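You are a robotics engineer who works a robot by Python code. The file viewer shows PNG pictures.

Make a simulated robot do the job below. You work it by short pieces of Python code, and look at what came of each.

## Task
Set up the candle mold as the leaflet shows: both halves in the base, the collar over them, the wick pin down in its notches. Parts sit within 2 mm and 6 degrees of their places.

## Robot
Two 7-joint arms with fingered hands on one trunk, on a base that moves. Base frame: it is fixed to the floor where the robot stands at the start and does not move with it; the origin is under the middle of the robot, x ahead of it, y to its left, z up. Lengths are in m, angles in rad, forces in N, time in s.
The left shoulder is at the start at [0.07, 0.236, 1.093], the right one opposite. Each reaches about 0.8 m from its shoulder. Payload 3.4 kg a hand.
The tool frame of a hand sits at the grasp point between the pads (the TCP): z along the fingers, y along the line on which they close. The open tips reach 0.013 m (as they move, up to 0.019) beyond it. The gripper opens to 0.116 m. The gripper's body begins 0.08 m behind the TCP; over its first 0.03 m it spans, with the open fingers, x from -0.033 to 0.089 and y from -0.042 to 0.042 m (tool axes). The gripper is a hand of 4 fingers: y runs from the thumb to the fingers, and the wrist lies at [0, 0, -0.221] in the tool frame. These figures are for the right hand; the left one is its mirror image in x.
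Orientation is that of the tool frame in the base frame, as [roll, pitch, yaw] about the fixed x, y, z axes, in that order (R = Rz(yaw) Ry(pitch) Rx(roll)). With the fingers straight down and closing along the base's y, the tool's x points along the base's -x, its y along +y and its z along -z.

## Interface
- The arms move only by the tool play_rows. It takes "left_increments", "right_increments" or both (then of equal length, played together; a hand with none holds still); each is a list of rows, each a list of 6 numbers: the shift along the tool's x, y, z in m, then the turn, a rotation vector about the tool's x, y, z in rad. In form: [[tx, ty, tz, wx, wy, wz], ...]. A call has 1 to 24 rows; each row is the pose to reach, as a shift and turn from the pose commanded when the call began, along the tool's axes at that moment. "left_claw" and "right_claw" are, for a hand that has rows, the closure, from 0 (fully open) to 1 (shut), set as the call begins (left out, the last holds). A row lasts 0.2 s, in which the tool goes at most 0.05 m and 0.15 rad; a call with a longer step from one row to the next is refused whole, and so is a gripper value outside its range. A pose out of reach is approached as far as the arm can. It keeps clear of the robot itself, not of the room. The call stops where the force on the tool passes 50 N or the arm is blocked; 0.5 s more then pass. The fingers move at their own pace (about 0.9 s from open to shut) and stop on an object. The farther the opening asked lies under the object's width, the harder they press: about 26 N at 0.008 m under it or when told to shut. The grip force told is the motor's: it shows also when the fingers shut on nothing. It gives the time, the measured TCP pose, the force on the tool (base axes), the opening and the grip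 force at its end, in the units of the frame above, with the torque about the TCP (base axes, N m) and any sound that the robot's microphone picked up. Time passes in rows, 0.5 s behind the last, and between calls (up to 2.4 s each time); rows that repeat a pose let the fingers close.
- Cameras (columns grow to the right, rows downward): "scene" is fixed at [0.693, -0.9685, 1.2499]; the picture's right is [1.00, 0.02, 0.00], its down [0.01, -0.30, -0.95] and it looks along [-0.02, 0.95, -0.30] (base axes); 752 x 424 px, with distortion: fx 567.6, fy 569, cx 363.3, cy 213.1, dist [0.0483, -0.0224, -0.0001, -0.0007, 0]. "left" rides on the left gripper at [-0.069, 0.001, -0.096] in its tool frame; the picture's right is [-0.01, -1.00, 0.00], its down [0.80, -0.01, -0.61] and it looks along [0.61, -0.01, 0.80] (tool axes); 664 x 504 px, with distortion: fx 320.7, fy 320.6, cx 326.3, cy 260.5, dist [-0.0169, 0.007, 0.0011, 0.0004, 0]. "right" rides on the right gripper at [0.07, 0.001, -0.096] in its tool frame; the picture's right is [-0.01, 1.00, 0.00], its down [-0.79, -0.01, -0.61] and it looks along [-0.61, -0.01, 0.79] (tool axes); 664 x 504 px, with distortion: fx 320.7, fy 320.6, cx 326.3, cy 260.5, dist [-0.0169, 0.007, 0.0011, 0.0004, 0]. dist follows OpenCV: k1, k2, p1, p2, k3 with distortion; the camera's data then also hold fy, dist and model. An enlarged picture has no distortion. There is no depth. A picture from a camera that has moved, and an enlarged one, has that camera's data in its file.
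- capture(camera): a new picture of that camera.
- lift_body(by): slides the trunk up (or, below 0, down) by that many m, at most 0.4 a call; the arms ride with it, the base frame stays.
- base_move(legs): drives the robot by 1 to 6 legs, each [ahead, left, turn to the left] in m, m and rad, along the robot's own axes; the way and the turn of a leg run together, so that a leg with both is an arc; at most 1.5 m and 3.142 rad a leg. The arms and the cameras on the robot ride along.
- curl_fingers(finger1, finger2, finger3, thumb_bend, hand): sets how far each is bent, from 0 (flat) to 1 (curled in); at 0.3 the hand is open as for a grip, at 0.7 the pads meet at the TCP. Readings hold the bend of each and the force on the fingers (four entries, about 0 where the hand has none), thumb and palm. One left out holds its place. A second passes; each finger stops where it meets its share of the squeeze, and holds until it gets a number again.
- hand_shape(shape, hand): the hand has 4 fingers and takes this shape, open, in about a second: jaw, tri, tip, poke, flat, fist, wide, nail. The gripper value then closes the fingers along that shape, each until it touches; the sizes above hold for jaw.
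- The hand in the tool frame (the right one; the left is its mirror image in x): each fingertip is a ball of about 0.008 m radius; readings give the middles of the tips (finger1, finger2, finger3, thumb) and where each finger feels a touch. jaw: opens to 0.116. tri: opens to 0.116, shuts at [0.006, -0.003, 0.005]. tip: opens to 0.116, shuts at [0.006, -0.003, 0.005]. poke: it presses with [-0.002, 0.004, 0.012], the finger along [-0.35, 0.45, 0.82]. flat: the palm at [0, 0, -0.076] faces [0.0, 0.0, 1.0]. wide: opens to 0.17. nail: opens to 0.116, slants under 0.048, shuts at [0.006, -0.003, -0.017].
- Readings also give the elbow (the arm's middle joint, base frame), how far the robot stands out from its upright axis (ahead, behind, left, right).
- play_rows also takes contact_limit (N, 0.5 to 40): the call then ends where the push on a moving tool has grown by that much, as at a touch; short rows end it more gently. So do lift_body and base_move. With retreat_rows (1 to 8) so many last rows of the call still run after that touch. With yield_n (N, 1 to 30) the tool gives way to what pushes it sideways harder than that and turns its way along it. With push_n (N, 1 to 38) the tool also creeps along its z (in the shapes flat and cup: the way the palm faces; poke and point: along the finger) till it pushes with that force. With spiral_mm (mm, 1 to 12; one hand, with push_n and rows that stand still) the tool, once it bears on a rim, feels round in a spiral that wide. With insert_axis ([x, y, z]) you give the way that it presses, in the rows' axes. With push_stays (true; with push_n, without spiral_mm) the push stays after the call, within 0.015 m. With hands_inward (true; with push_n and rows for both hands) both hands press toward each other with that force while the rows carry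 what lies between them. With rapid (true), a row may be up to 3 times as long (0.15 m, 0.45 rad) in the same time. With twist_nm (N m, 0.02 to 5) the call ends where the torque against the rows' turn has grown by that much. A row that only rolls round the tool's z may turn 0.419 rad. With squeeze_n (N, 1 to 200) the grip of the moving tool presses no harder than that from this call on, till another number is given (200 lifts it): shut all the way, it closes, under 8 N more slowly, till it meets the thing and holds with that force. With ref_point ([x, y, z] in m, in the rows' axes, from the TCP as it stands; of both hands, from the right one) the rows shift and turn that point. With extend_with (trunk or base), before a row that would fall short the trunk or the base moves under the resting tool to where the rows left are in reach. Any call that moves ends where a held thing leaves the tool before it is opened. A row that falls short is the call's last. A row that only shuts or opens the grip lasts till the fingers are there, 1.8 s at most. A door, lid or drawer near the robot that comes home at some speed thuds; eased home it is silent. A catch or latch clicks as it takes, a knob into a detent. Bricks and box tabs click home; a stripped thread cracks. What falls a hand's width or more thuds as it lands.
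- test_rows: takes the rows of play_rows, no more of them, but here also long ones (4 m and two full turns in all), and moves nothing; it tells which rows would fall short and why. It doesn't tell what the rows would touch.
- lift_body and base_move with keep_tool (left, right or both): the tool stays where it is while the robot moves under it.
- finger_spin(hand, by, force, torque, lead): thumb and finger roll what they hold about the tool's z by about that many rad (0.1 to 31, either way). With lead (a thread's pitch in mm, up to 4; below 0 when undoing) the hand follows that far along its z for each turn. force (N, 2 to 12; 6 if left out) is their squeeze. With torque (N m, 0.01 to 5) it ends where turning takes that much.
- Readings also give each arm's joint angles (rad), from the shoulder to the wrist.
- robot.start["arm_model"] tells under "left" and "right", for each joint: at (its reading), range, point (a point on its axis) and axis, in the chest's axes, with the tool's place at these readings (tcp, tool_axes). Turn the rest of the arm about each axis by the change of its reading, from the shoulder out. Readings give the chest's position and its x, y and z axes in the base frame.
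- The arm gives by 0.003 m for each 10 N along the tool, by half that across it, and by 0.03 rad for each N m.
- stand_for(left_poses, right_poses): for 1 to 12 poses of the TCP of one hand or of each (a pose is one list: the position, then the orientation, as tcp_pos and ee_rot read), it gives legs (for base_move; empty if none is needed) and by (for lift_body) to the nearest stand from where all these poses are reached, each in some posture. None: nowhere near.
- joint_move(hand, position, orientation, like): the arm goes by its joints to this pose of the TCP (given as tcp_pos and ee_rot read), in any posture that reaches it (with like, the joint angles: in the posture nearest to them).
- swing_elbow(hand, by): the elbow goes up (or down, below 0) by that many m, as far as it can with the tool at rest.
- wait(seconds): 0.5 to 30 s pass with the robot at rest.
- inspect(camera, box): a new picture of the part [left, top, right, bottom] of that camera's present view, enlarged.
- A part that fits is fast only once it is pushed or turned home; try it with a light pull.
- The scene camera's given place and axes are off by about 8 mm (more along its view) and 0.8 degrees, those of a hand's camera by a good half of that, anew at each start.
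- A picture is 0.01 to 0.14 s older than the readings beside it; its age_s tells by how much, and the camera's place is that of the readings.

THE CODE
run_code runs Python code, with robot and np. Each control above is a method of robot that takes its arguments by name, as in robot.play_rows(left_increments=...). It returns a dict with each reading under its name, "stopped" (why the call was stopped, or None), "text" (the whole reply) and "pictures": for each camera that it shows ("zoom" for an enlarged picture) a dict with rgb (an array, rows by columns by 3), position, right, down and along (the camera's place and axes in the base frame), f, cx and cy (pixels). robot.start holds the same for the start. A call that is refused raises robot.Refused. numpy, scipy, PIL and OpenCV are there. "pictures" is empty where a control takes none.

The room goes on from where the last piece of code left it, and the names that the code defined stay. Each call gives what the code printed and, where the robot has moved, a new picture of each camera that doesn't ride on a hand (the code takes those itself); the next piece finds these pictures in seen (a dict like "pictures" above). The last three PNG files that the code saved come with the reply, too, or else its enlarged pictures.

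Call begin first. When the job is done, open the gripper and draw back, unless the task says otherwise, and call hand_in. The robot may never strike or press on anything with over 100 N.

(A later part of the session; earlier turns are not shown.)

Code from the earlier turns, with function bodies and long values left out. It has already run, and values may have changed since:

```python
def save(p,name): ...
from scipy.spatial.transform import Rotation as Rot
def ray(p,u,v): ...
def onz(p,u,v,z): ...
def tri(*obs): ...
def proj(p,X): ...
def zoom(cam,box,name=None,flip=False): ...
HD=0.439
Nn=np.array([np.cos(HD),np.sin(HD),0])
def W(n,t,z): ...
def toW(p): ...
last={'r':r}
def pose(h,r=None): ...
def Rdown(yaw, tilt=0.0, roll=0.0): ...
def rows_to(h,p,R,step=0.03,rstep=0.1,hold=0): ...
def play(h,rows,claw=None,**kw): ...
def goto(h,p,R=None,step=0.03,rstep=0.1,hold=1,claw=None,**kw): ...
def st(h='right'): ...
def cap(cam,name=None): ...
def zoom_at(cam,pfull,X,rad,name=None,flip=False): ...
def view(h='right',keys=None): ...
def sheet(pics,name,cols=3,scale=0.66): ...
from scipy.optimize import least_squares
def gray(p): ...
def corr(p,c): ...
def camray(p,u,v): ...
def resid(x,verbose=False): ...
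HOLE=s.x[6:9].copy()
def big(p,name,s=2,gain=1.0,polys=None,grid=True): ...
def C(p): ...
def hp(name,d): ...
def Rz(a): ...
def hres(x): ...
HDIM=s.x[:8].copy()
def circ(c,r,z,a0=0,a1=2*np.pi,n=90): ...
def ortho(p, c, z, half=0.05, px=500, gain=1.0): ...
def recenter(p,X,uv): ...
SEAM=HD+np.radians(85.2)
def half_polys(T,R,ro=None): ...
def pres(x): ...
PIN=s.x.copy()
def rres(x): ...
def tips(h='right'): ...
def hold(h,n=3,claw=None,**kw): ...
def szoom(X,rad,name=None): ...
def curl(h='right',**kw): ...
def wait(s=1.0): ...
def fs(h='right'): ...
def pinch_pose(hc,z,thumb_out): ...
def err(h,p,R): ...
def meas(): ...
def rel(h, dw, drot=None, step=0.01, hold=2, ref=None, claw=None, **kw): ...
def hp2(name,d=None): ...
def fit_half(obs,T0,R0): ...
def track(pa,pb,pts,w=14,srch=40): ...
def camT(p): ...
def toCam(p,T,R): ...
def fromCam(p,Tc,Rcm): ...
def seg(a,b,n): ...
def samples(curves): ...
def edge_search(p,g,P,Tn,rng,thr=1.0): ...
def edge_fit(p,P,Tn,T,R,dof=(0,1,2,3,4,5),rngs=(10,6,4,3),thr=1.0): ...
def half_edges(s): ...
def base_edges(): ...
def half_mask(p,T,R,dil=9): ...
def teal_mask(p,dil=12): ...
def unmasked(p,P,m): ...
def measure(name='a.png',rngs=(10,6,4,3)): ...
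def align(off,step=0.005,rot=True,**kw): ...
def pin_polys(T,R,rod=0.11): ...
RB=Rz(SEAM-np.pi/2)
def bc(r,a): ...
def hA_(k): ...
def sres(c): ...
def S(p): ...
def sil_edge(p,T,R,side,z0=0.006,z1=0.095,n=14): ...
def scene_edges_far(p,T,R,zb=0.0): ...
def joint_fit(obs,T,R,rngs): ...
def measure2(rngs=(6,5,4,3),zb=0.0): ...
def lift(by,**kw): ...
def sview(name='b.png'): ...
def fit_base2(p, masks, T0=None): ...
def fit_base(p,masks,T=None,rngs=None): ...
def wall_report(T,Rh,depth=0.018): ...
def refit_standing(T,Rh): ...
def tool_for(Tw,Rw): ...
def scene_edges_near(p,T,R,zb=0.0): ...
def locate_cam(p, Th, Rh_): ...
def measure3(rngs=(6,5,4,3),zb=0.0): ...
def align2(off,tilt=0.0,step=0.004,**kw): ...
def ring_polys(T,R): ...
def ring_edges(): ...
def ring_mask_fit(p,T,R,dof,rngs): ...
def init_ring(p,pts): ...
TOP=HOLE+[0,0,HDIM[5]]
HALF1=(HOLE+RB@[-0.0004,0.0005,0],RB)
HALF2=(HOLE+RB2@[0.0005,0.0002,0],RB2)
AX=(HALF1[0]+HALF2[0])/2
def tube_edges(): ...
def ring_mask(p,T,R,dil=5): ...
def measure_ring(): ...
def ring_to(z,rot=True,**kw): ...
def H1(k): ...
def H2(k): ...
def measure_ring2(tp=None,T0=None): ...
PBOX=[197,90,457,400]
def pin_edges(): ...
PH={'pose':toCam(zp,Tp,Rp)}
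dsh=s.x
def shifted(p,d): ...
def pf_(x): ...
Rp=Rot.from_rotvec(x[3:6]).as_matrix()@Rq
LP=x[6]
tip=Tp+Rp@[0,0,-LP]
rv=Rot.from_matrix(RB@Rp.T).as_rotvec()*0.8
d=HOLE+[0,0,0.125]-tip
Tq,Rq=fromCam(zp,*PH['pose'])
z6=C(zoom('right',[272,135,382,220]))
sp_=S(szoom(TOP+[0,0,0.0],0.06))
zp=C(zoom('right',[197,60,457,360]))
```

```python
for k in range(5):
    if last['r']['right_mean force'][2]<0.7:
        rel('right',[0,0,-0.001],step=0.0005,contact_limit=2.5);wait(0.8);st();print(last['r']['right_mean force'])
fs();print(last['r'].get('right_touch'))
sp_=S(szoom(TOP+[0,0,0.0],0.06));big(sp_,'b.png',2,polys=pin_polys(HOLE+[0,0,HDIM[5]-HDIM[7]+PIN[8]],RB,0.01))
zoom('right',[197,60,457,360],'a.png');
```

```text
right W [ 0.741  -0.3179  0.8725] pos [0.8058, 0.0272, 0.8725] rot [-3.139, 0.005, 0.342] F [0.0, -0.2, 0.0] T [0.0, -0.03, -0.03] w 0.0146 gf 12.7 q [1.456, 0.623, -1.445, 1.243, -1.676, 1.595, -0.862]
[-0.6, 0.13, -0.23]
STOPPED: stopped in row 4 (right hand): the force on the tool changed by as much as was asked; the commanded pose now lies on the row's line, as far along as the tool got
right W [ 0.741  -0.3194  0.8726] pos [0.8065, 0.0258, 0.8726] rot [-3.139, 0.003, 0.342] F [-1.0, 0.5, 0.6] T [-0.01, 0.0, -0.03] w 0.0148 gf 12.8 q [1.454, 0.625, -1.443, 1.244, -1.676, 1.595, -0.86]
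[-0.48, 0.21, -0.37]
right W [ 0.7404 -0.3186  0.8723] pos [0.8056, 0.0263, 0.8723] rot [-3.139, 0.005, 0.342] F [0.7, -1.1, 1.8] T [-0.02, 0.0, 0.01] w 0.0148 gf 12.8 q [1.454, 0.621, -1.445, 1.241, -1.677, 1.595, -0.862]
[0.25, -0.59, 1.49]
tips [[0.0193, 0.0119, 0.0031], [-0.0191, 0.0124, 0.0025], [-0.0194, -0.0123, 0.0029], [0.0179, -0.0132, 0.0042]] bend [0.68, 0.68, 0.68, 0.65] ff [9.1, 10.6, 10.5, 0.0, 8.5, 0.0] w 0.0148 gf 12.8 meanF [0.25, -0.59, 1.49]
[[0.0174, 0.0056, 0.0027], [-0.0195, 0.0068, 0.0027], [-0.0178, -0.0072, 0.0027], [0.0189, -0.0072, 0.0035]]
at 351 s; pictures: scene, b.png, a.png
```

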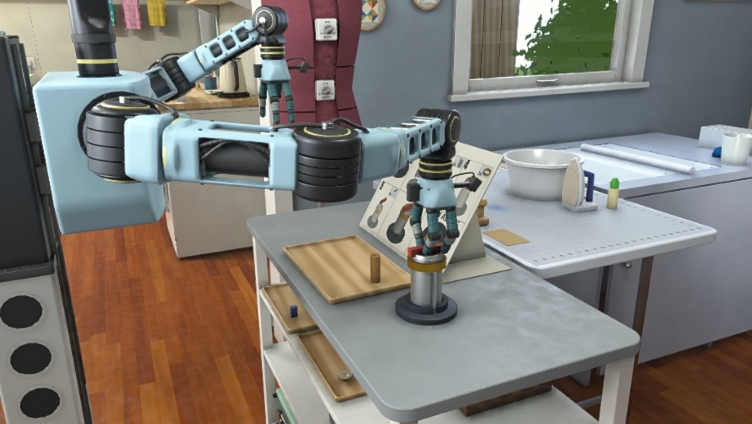

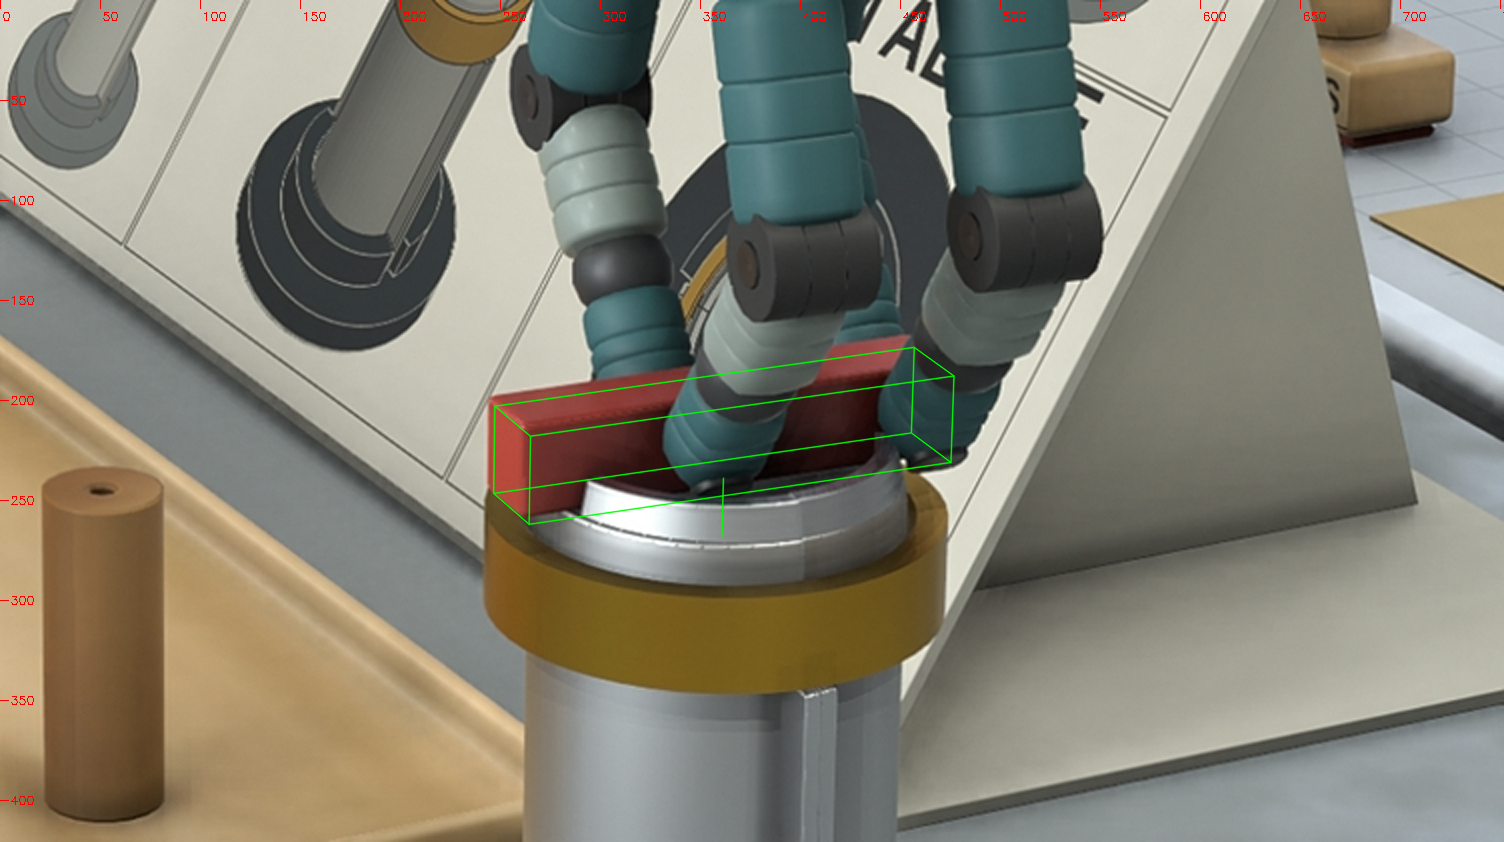

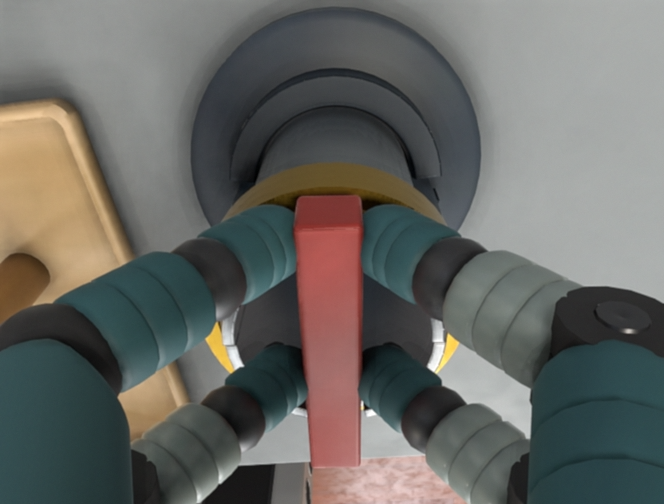

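```python
hold('right',4,0.875);fs();hold('right',4,0.835);fs()
rel('right',[0,0,0.03],step=0.004,contact_limit=2.5);fs()
rel('right',[0,0,0.04],step=0.01,claw=0.0,hold=4)
sp_=S(szoom(TOP+[0,0,0.0],0.06));big(sp_,'b.png',2)
pf=cap('right');big(zoom_at('right',pf,TOP+[0,0,-0.005],0.045),'a.png',2,1.2)
```

```text
tips [[0.019, 0.0126, 0.0041], [-0.0189, 0.014, 0.0039], [-0.0196, -0.0151, 0.0039], [0.0177, -0.0146, 0.0032]] bend [0.67, 0.67, 0.67, 0.65] ff [2.4, 2.1, 1.9, 0.1, 2.5, 0.1] w 0.0156 gf 0.0 meanF [0.21, -0.2, 2.06]
tips [[0.0185, 0.0129, 0.0031], [-0.0191, 0.0141, 0.0025], [-0.0187, -0.0136, 0.0026], [0.0186, -0.0149, 0.0029]] bend [0.67, 0.67, 0.66, 0.64] ff [0.9, 0.9, 0.9, 0.0, 0.8, 0.0] w 0.0195 gf 0.1 meanF [0.34, 0.08, 1.09]
tips [[0.0192, 0.0142, 0.0039], [-0.0191, 0.0141, 0.0025], [-0.0187, -0.0136, 0.0026], [0.0181, -0.0145, 0.0039]] bend [0.66, 0.66, 0.66, 0.64] ff [0.3, 0.6, 0.5, 0.0, 0.2, 0.0] w 0.0189 gf 0.1 meanF [0.06, -0.18, 0.06]
at 357 s; pictures: scene, b.png, a.png
```

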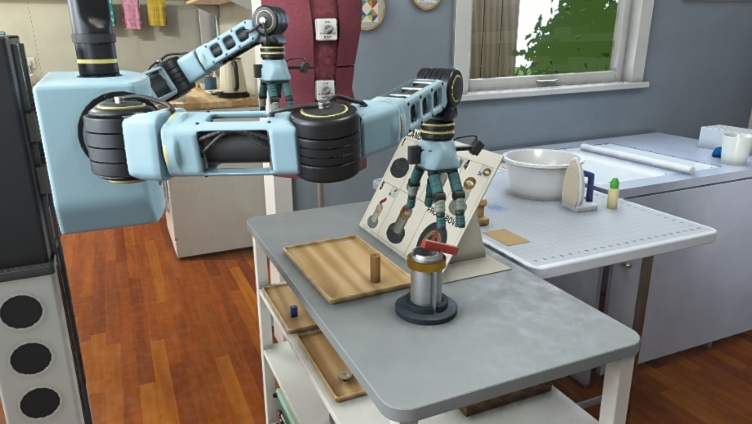

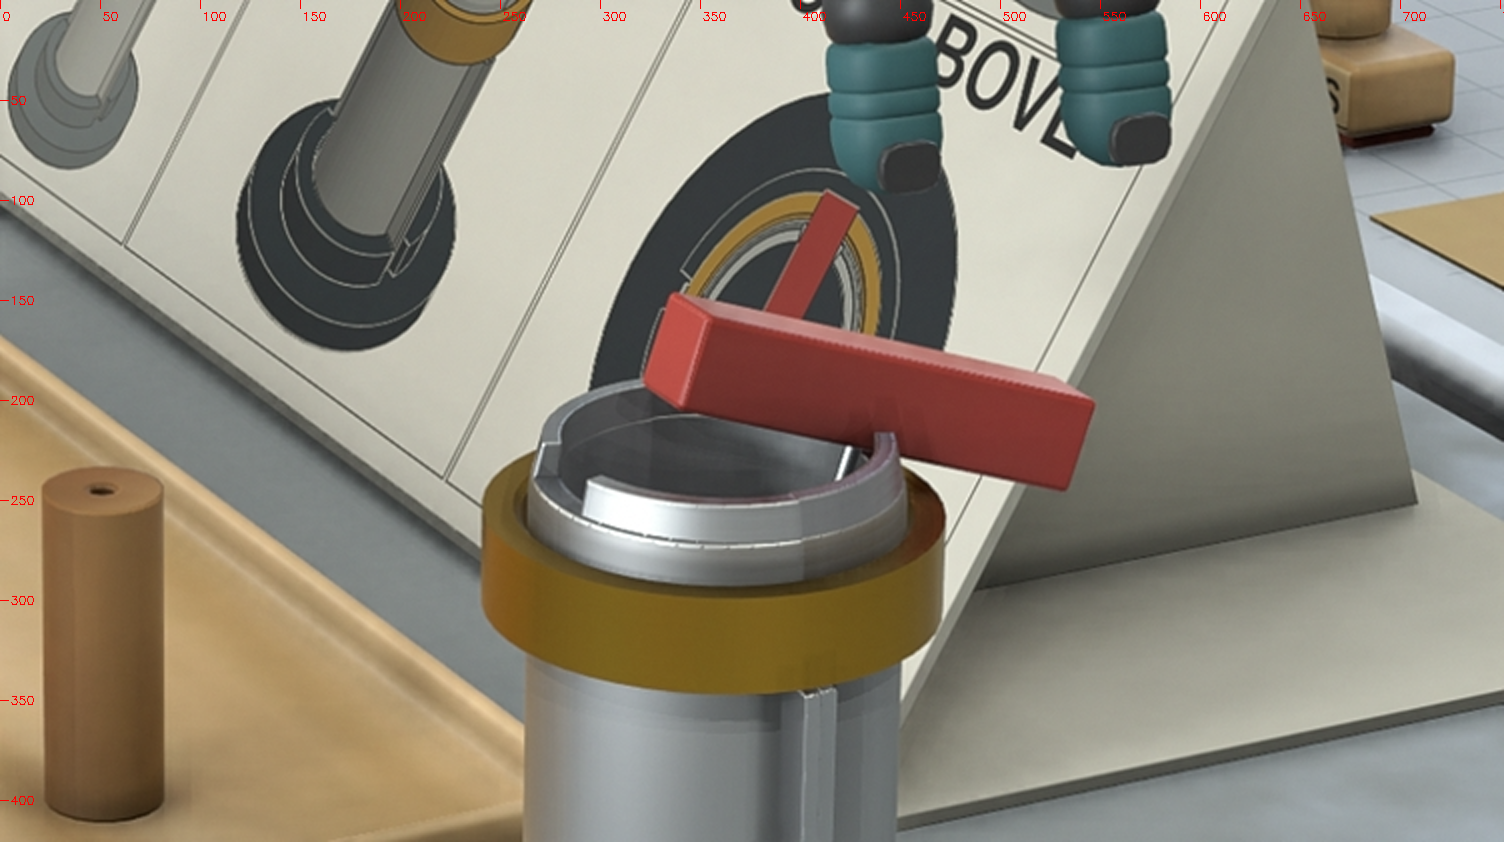

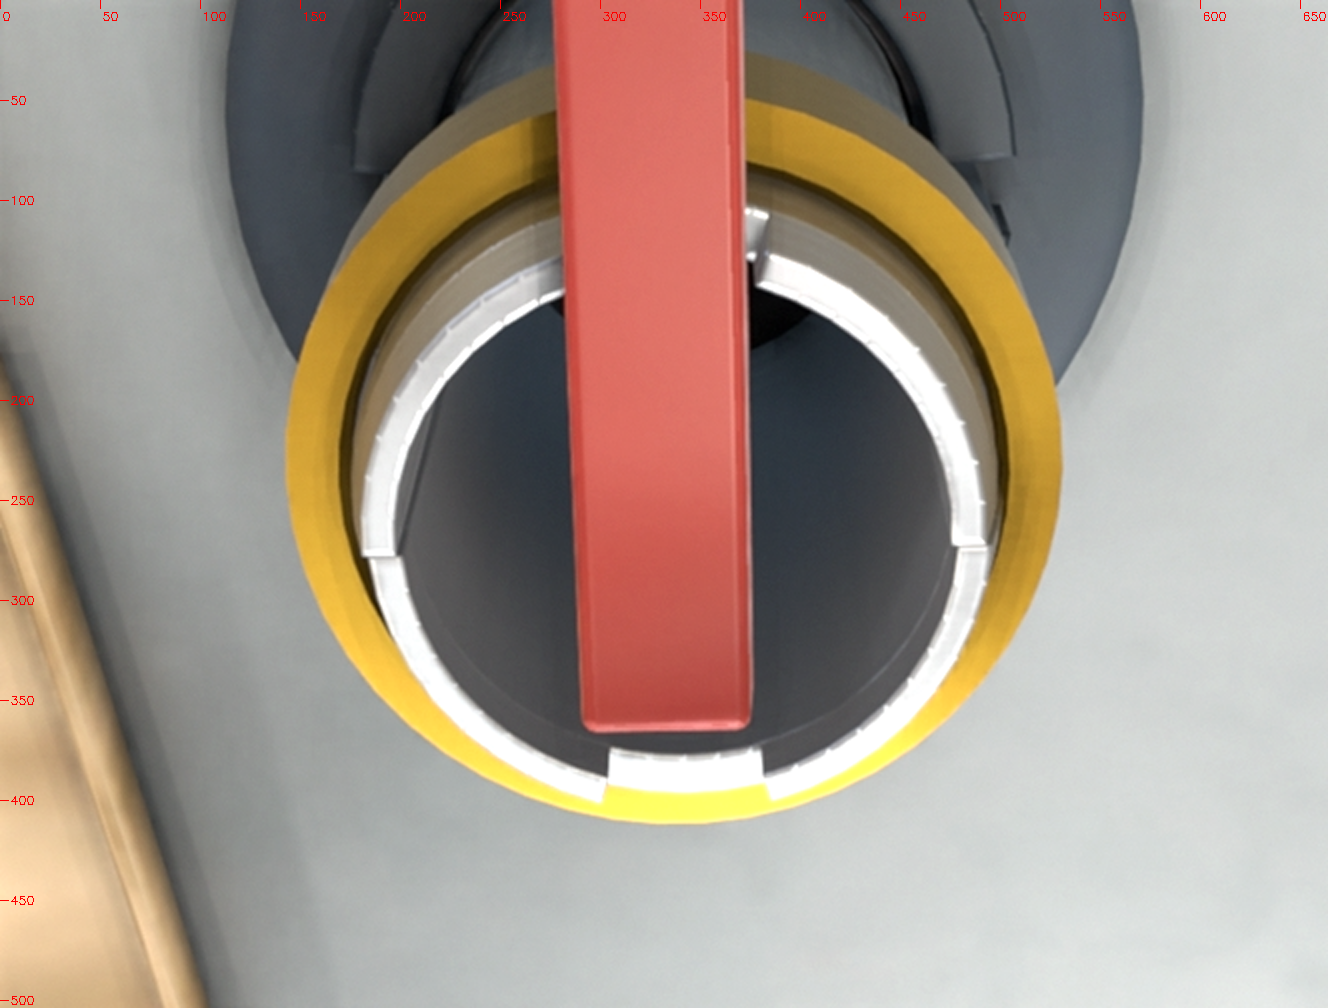

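```python
st();fs()
zq=C(zoom('right',[217,20,437,260]));big(zq,'a.png',2,1.2)
a,b,c=PIN[6]/2,PIN[7]/2,PIN[8]
spt=[([-a,b,0],(336,146.5)),([-a,-b,0],(356,158)),([-a,-b,-c],(341.5,205.5)),([-a,b,-c],(321,191)),([a,-b,0],(548.5,200.5)),([a,-b,-c],(533.5,245.5))]
def f(x):
    R=RB@Rot.from_rotvec(x[3:]).as_matrix();T=x[:3]
    return np.r_[np.concatenate([proj(sp_,T+R@np.array(X))[0]-uv for X,uv in spt]),(RB.T@(T-AX))[1]/0.001,x[3]/0.03,x[5]/0.02]
s=least_squares(f,np.r_[TOP+RB@[0.025,0,0.012],0,0.38,0],x_scale=0.001);print(np.round(s.fun,1))
Tp=s.x[:3];Rp=RB@Rot.from_rotvec(s.x[3:]).as_matrix()
print('bar',RB.T@(Tp-HOLE)*1000,'tip',RB.T@(Tp+Rp@[0,0,-LP]-HOLE)*1000,np.degrees(s.x[3:]))
big(zq,'b.png',2,1.2,polys=pin_polys(Tp,Rp,0.112)+half_polys(*HALF1)[0:4:3]+half_polys(*HALF2)[0:4:3])
```

```text
right W [ 0.7401 -0.3197  0.94  ] pos [0.8058, 0.0252, 0.94] rot [-3.139, 0.003, 0.342] F [0.3, -0.3, -0.5] T [-0.03, 0.0, 0.01] w 0.1158 gf 0.1 q [1.564, 0.613, -1.4, 1.229, -1.63, 1.726, -0.864]
tips [[0.019, 0.0661, 0.0048], [-0.0187, 0.066, 0.0044], [-0.019, -0.0664, 0.0055], [0.0177, -0.0657, 0.0051]] bend [0.3, 0.3, 0.3, 0.29] ff [0.0, 0.1, 0.1, 0.1, 0.1, 0.0] w 0.1158 gf 0.1 meanF [-0.08, -0.24, 0.06]
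[-0.3  0.2 -0.4  1.7 -0.2 -1.6  0.6 -0.6 -0.2  1.1  0.5 -1.  -0.1 -1.   1.2]
bar [ 27.853    0.047  120.3107] tip [-13.6301  -4.2629   0.4585] [-1.7605 19.1065  1.3219]
at 357 s; pictures: a.png, b.png
```

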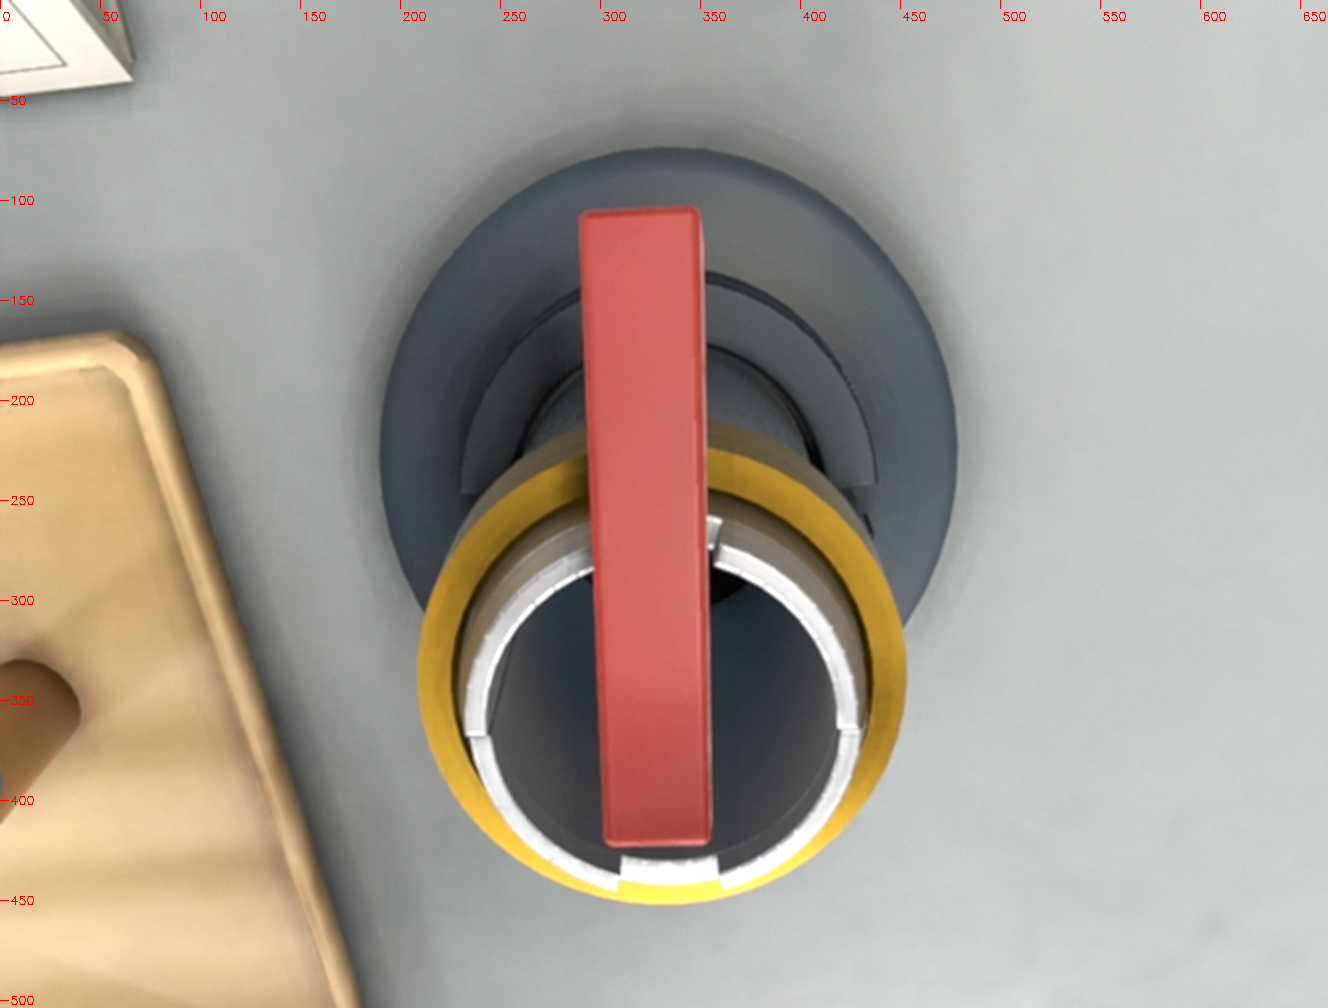

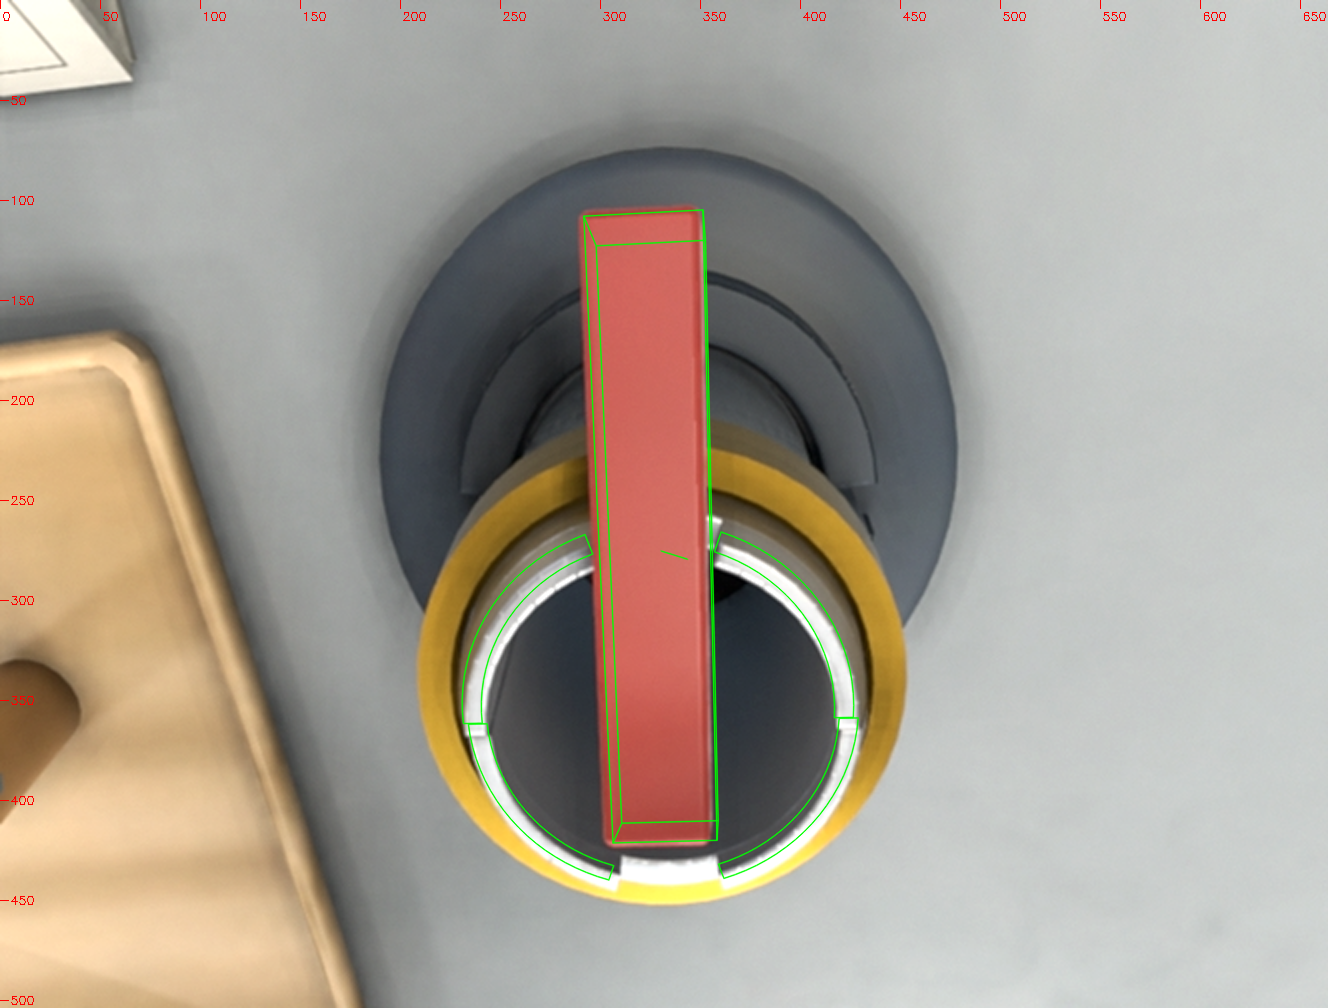

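```python
rel('right',-0.04*Nn+[0,0,0.03],step=0.012)
r=robot.base_move(legs=[[0.04,0,0]]);last['r']=r;print(r['stopped'],r['robot x, y, heading']);st();st('left')
goto('right',W(0.735,-0.325,0.97),Rdown(HD+np.radians(85)),0.02,0.12)
goto('right',W(0.735,-0.32,0.97),Rdown(SEAM-np.pi/2),0.02,0.12,claw=0.76);st()
Tp0=Tp+RB@[0,0.0012,0];Rp0=Rp.copy()
# pin frame with its +x toward the camera (robot side)
Fl=Rz(np.pi);Rp0=Rp0@Fl
GPT=np.array([-0.0130,0.0005,-0.0035])
Rg=Rp0@np.diag([1.,-1,-1]);pg=Tp0-Rg@GPT
print(toW(pg),np.degrees(Rot.from_matrix(Rdown(SEAM-np.pi/2).T@Rg).as_rotvec()))
print(robot.test_rows(right_increments=rows_to('right',pg+Rp0@[0,0,0.035],Rg,0.05,0.15)+rows_to('right',pg,Rg,0.5,1.5)[-1:])['text'])
```

```text
None [0.2325, 0.0007, 0.438]
right W [ 0.7424 -0.3204  0.9686] pos [0.8082, 0.0255, 0.9686] rot [-3.142, 0.007, 0.341] F [-0.6, 0.1, -0.1] T [0.01, 0.02, -0.03] w 0.1158 gf 0.1 q [1.592, 0.73, -1.361, 1.459, -1.576, 1.794, -0.744]
left W [0.6468 0.2161 1.0562] pos [0.4936, 0.4705, 1.0562] rot [3.141, -0.006, -2.703] F [0.5, -0.4, -0.4] T [0.03, 0.0, 0.01] w 0.1161 gf 0.2 q [1.688, 1.117, -1.196, 1.784, -1.405, 2.026, -0.853]
right W [ 0.7344 -0.3203  0.9704] pos [0.8009, 0.0222, 0.9704] rot [3.14, 0.005, -2.783] F [-0.2, -0.7, 0.6] T [0.01, 0.01, 0.01] w 0.0284 gf 0.1 q [1.573, 0.75, -1.339, 1.501, -1.59, 1.799, 2.4]
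[ 0.7436 -0.3189  0.878 ] [ 1.7605 19.1065 -1.3219]
every row is in reach
right fingertips at the last pose, as now bent (base frame): [[0.783, 0.041, 0.879], [0.816, 0.055, 0.867], [0.832, 0.014, 0.868], [0.8, 0.001, 0.879]]
at 367 s; pictures: scene
```

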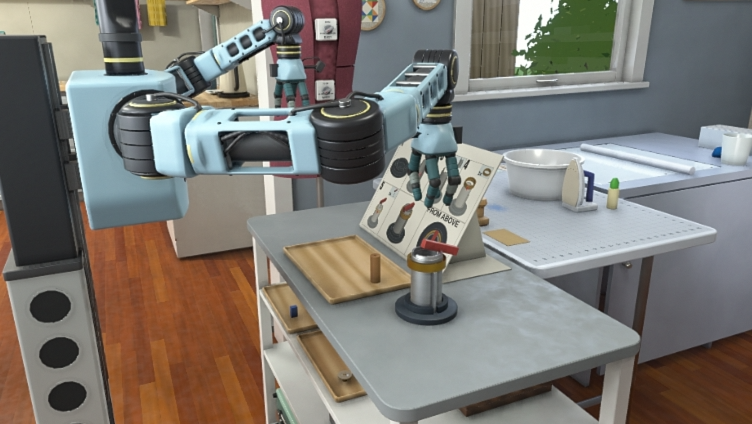

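```python
import inspect as _i
print(pose('right'))
print(pg, Rg, Tp0, Rp0)
```

```text
(array([0.8009, 0.0222, 0.9704]), array([[-0.9364, -0.351 ,  0.0041],
       [-0.351 ,  0.9364,  0.0032],
       [-0.005 ,  0.0016, -1.    ]]))
[0.8086 0.0274 0.878 ] [[-0.8796 -0.3735 -0.2947]
 [-0.345   0.9272 -0.1455]
 [ 0.3276 -0.0263 -0.9445]] [0.8209 0.0329 0.877 ] [[-0.8796  0.3735  0.2947]
 [-0.345  -0.9272  0.1455]
 [ 0.3276  0.0263  0.9445]]
at 367 s; pictures: none, as the robot has not moved
```

```python
r=goto('right',pg+Rp0@np.array([0,0,0.04]),Rg,step=0.015,rstep=0.06,hold=3)
st(); fs()
p=cap('right'); pc=C(p)
big(pc,'a.png',2,1.2,pin_polys(Tp0,Rp0))
z=szoom(TOP+np.array([0,0,0.02]),0.07,'b.png')
```

```text
right W [ 0.7568 -0.3187  0.9164] pos [0.8205, 0.0332, 0.9164] rot [-3.116, -0.338, -2.769] F [0.4, -0.6, -0.9] T [-0.04, 0.01, -0.03] w 0.0284 gf 0.0 q [1.529, 0.403, -1.426, 0.831, -1.545, 1.946, 2.084]
tips [[0.0193, 0.0218, 0.0039], [-0.0188, 0.0227, 0.0035], [-0.0195, -0.0232, 0.0042], [0.0179, -0.0223, 0.0042]] bend [0.61, 0.61, 0.61, 0.6] ff [0.0, 0.0, 0.1, 0.0, 0.0, 0.0] w 0.0284 gf 0.0 meanF [0.37, -0.25, -0.16]
at 369 s; pictures: scene, a.png, b.png
```

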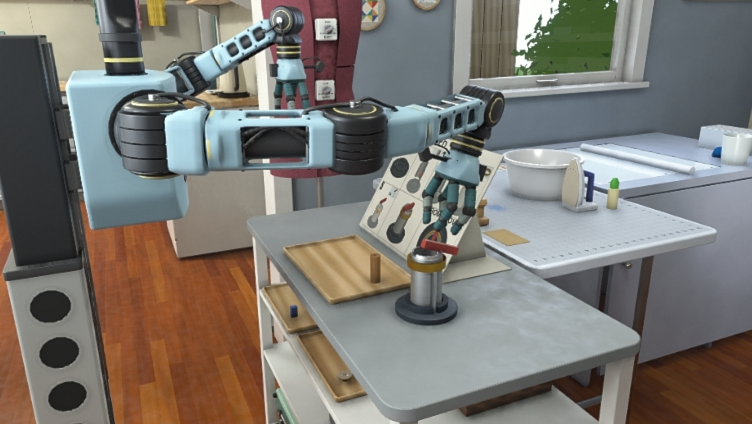

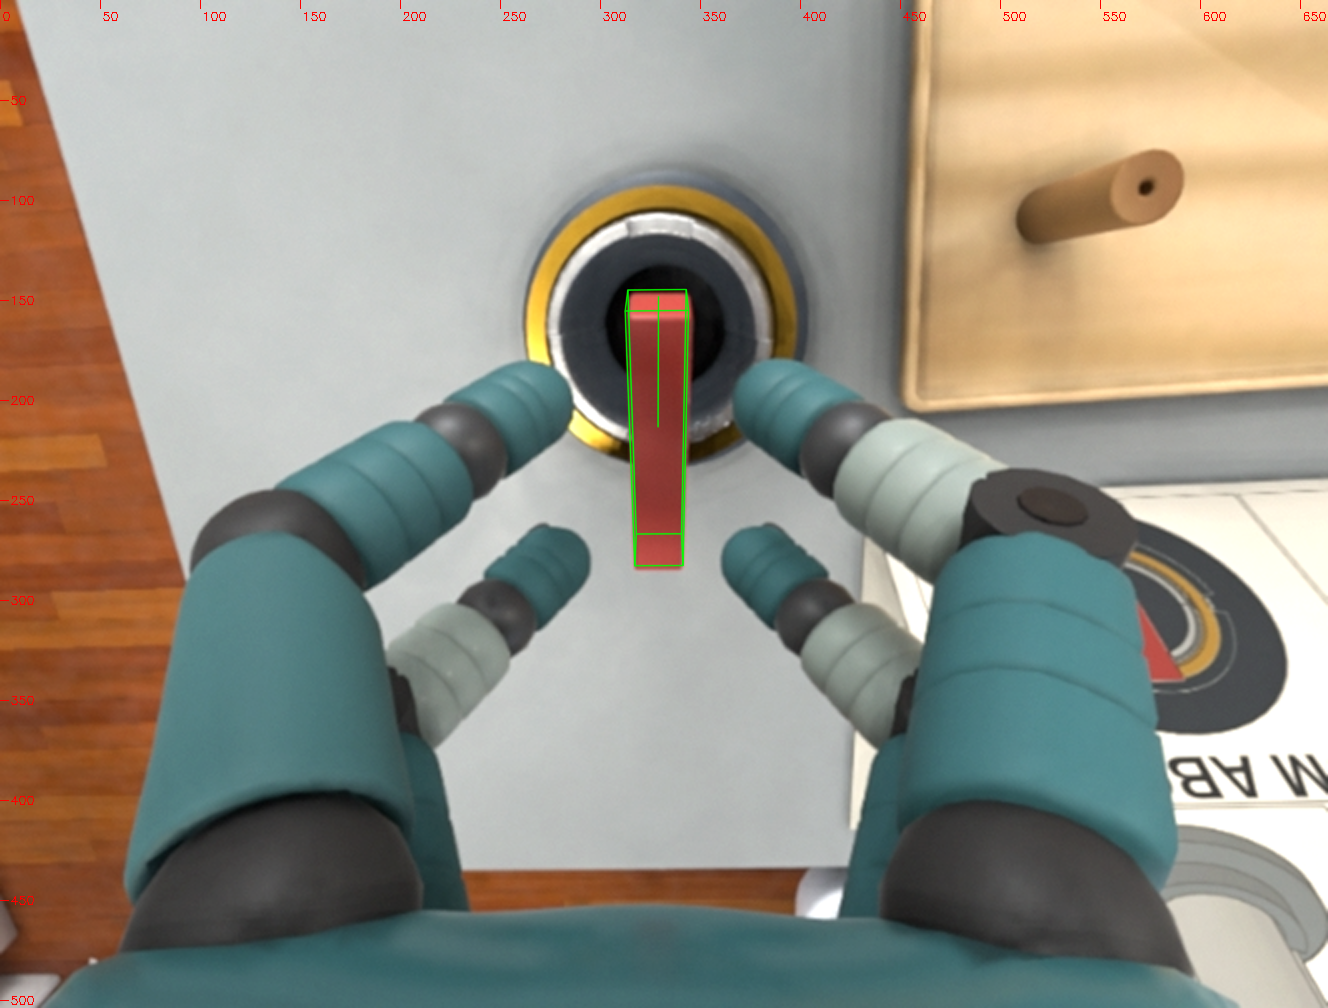

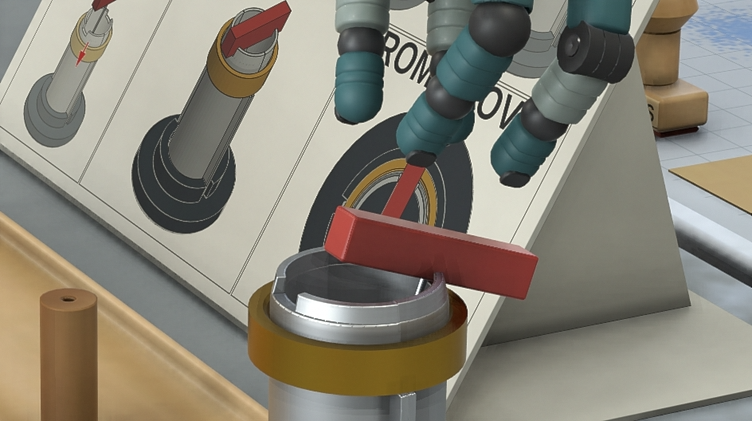

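```python
p0,R0=pose('right')
d=pg-p0; print(R0.T@d)
r=rel('right',R0@np.array([0,0,0.028]),step=0.005,hold=2,contact_limit=2.5)
st(); fs()
p=cap('right'); pc=C(p)
big(pc,'a.png',2,1.2,pin_polys(Tp0,Rp0))
z=szoom(TOP+np.array([0,0,0.01]),0.05,'b.png')
p0,R0=pose('right'); print('bar in tool',R0.T@(Tp0-p0))
```

```text
[-0.0003 -0.      0.0406]
right W [ 0.7483 -0.3172  0.8893] pos [0.8122, 0.0309, 0.8893] rot [-3.114, -0.337, -2.77] F [-0.2, 0.5, 0.7] T [0.01, 0.0, 0.04] w 0.0284 gf 0.1 q [1.477, 0.45, -1.431, 0.923, -1.546, 1.897, 2.124]
tips [[0.0193, 0.0218, 0.0039], [-0.0188, 0.0227, 0.0035], [-0.0195, -0.0232, 0.0042], [0.0179, -0.0223, 0.0042]] bend [0.61, 0.61, 0.61, 0.6] ff [0.0, 0.1, 0.0, 0.0, 0.1, 0.1] w 0.0284 gf 0.1 meanF [0.12, -0.12, 0.14]
bar in tool [-0.0124 -0.0011  0.0087]
at 371 s; pictures: scene, a.png, b.png
```

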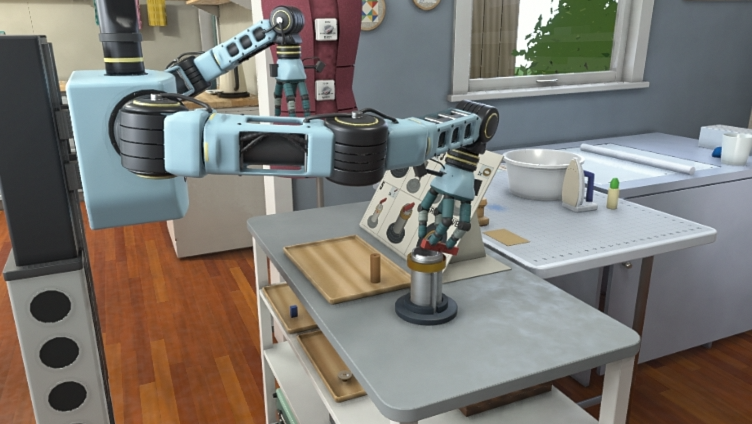

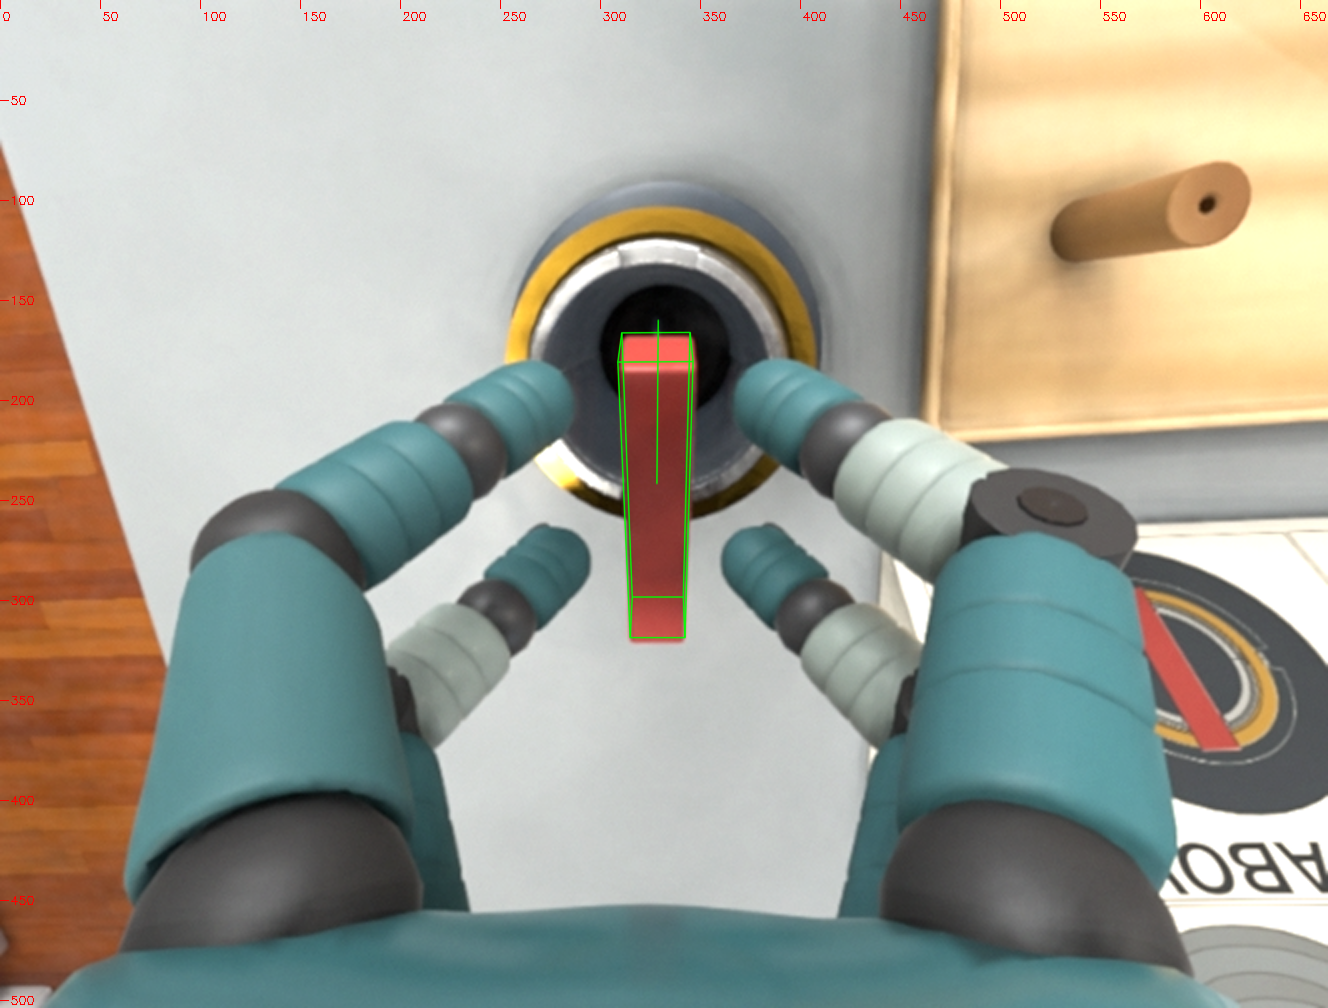

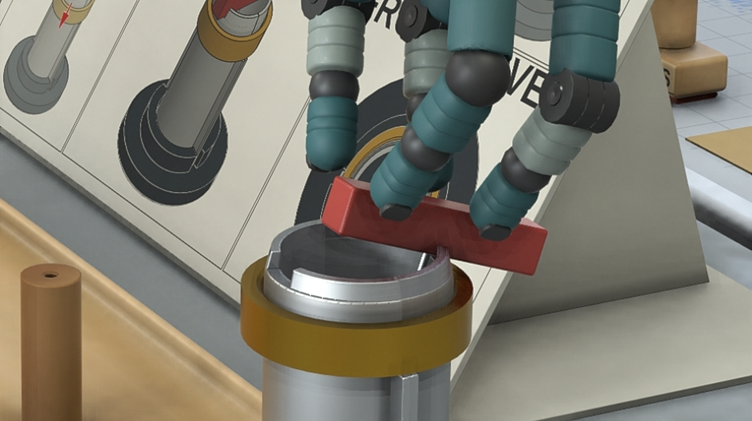

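```python
p0,R0=pose('right')
r=rel('right',R0@np.array([-0.0003,0.0003,0.0115]),step=0.003,hold=3,contact_limit=2.0)
st(); fs()
p=cap('right'); pc=C(p)
big(pc,'a.png',2,1.2,pin_polys(Tp0,Rp0))
z=szoom(TOP+np.array([0,0,0.01]),0.04,'b.png')
p0,R0=pose('right'); print('bar in tool',R0.T@(Tp0-p0))
```

```text
right W [ 0.7446 -0.3188  0.8779] pos [0.8095, 0.0279, 0.8779] rot [-3.116, -0.336, -2.771] F [0.4, -0.8, 0.0] T [0.02, 0.0, -0.04] w 0.0284 gf 0.1 q [1.456, 0.464, -1.435, 0.946, -1.55, 1.876, 2.129]
tips [[0.0193, 0.0218, 0.0039], [-0.0188, 0.0227, 0.0035], [-0.0195, -0.0232, 0.0042], [0.0179, -0.0223, 0.0042]] bend [0.61, 0.61, 0.61, 0.6] ff [0.0, 0.1, 0.0, 0.0, 0.1, 0.1] w 0.0284 gf 0.1 meanF [0.18, -0.39, -0.09]
bar in tool [-0.012   0.0004 -0.0033]
at 372 s; pictures: scene, a.png, b.png
```

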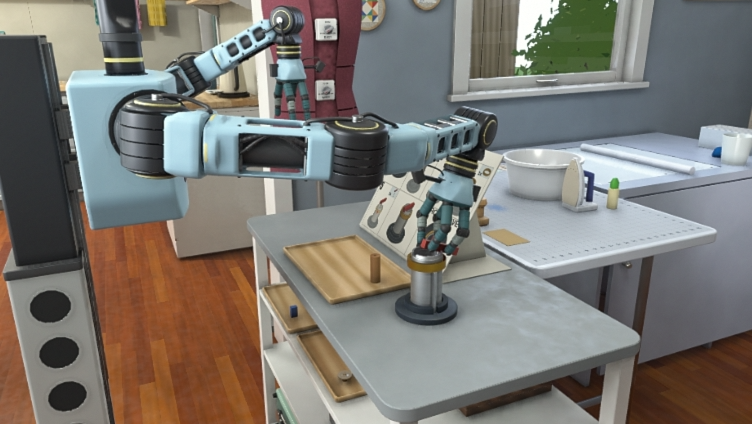

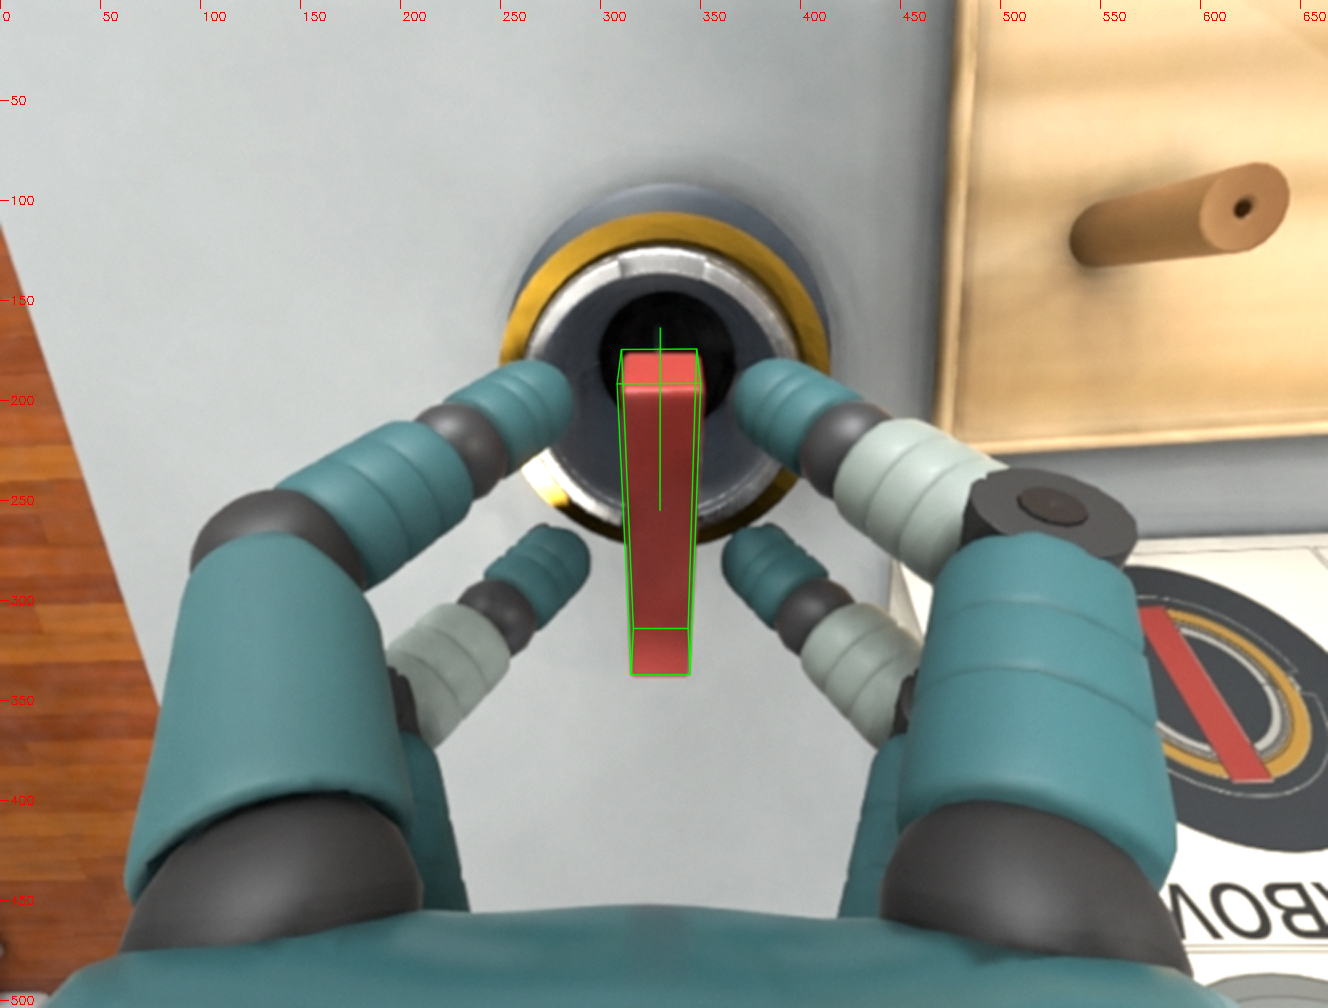

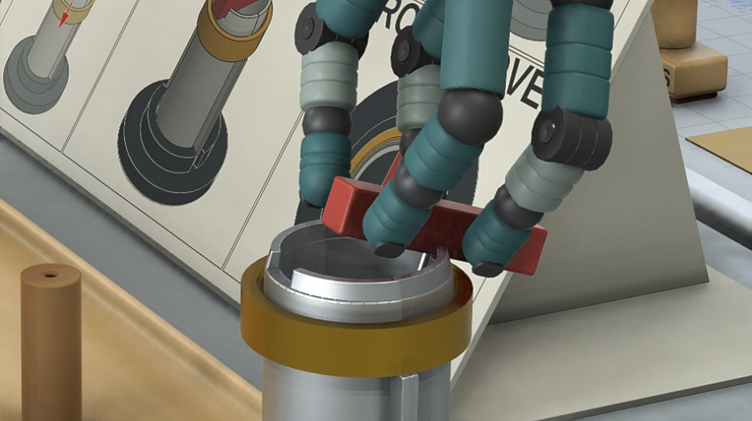

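```python
p0,R0=pose('right')
r=rel('right',R0@np.array([0,0.0008,0.0]),step=0.003,hold=2)
for c in (0.82,0.86):
    hold('right',4,claw=c); fs()
p=cap('right'); pc=C(p)
big(pc,'a.png',2,1.2,pin_polys(Tp0,Rp0))
z=szoom(TOP+np.array([0,0,0.01]),0.04,'b.png')
print(last['r']['text'])
```

```text
tips [[0.0184, 0.0178, 0.0053], [-0.0189, 0.0189, 0.0049], [-0.0191, -0.0186, 0.0056], [0.018, -0.018, 0.0052]] bend [0.63, 0.63, 0.63, 0.63] ff [0.0, 0.0, 0.0, 0.0, 0.0, 0.0] w 0.0198 gf 0.1 meanF [-0.09, 0.01, -0.13]
tips [[0.019, 0.0175, 0.0048], [-0.0187, 0.0151, 0.0042], [-0.0196, -0.017, 0.0052], [0.0178, -0.0163, 0.0051]] bend [0.64, 0.64, 0.64, 0.64] ff [0.0, 0.0, 0.0, 0.0, 0.0, 0.0] w 0.0164 gf 0.1 meanF [-0.2, -0.17, -0.04]
clock: 375.8
left_tcp_pos: [0.4908, 0.4688, 1.0574]
left_ee_rot: [-3.14, -0.003, -2.704]
left_ft_force: [0.6, 0.7, -0.4]
left_mean force: [-0.03, 0.16, 0.07]
left_torque: [0.04, 0.0, 0.04]
left_grip_width: 0.1161
left_grip_force: 0.1
left_shape: jaw
left_bend: [0.3, 0.3, 0.3, 0.3]
left_finger forces: [0.0, 0.0, 0.0, 0.1, 0.1, 0.0]
left_fingertips: [[-0.0192, 0.0663, 0.0047], [0.0195, 0.0668, 0.0046], [0.0196, -0.0665, 0.005], [-0.0193, -0.0659, 0.0058]]
left_joint angles: [1.686, 1.121, -1.196, 1.789, -1.405, 2.025, -0.853]
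left_elbow: [0.2208, 0.5145, 1.1431]
right_tcp_pos: [0.8091, 0.0295, 0.8775]
right_ee_rot: [-3.116, -0.334, -2.77]
right_ft_force: [0.1, 0.8, 0.1]
right_mean force: [-0.2, -0.17, -0.04]
right_torque: [0.01, -0.03, -0.03]
right_grip_width: 0.0164
right_grip_force: 0.1
right_shape: jaw
right_bend: [0.64, 0.64, 0.64, 0.64]
right_finger forces: [0.0, 0.0, 0.0, 0.0, 0.0, 0.0]
right_fingertips: [[0.019, 0.0175, 0.0048], [-0.0187, 0.0151, 0.0042], [-0.0196, -0.017, 0.0052], [0.0178, -0.0163, 0.0051]]
right_joint angles: [1.454, 0.463, -1.435, 0.949, -1.55, 1.876, 2.135]
right_elbow: [0.6669, -0.1639, 1.0905]
right joints allow a turn about the tool's z of: [0.873, -5.061]
trunk travel left (down, up): [-0.622, 0.318]
robot x, y, heading: [0.2325, 0.0007, 0.438]
stands out: [0.669, 0.263, 0.542, 0.399]
chest position: [0.2308, 0.0, 1.1163]
chest axes: [[0.9057, 0.4239, -0.0031], [-0.4239, 0.9057, -0.0006], [0.0026, 0.0018, 1.0]]
at 376 s; pictures: scene, a.png, b.png
```

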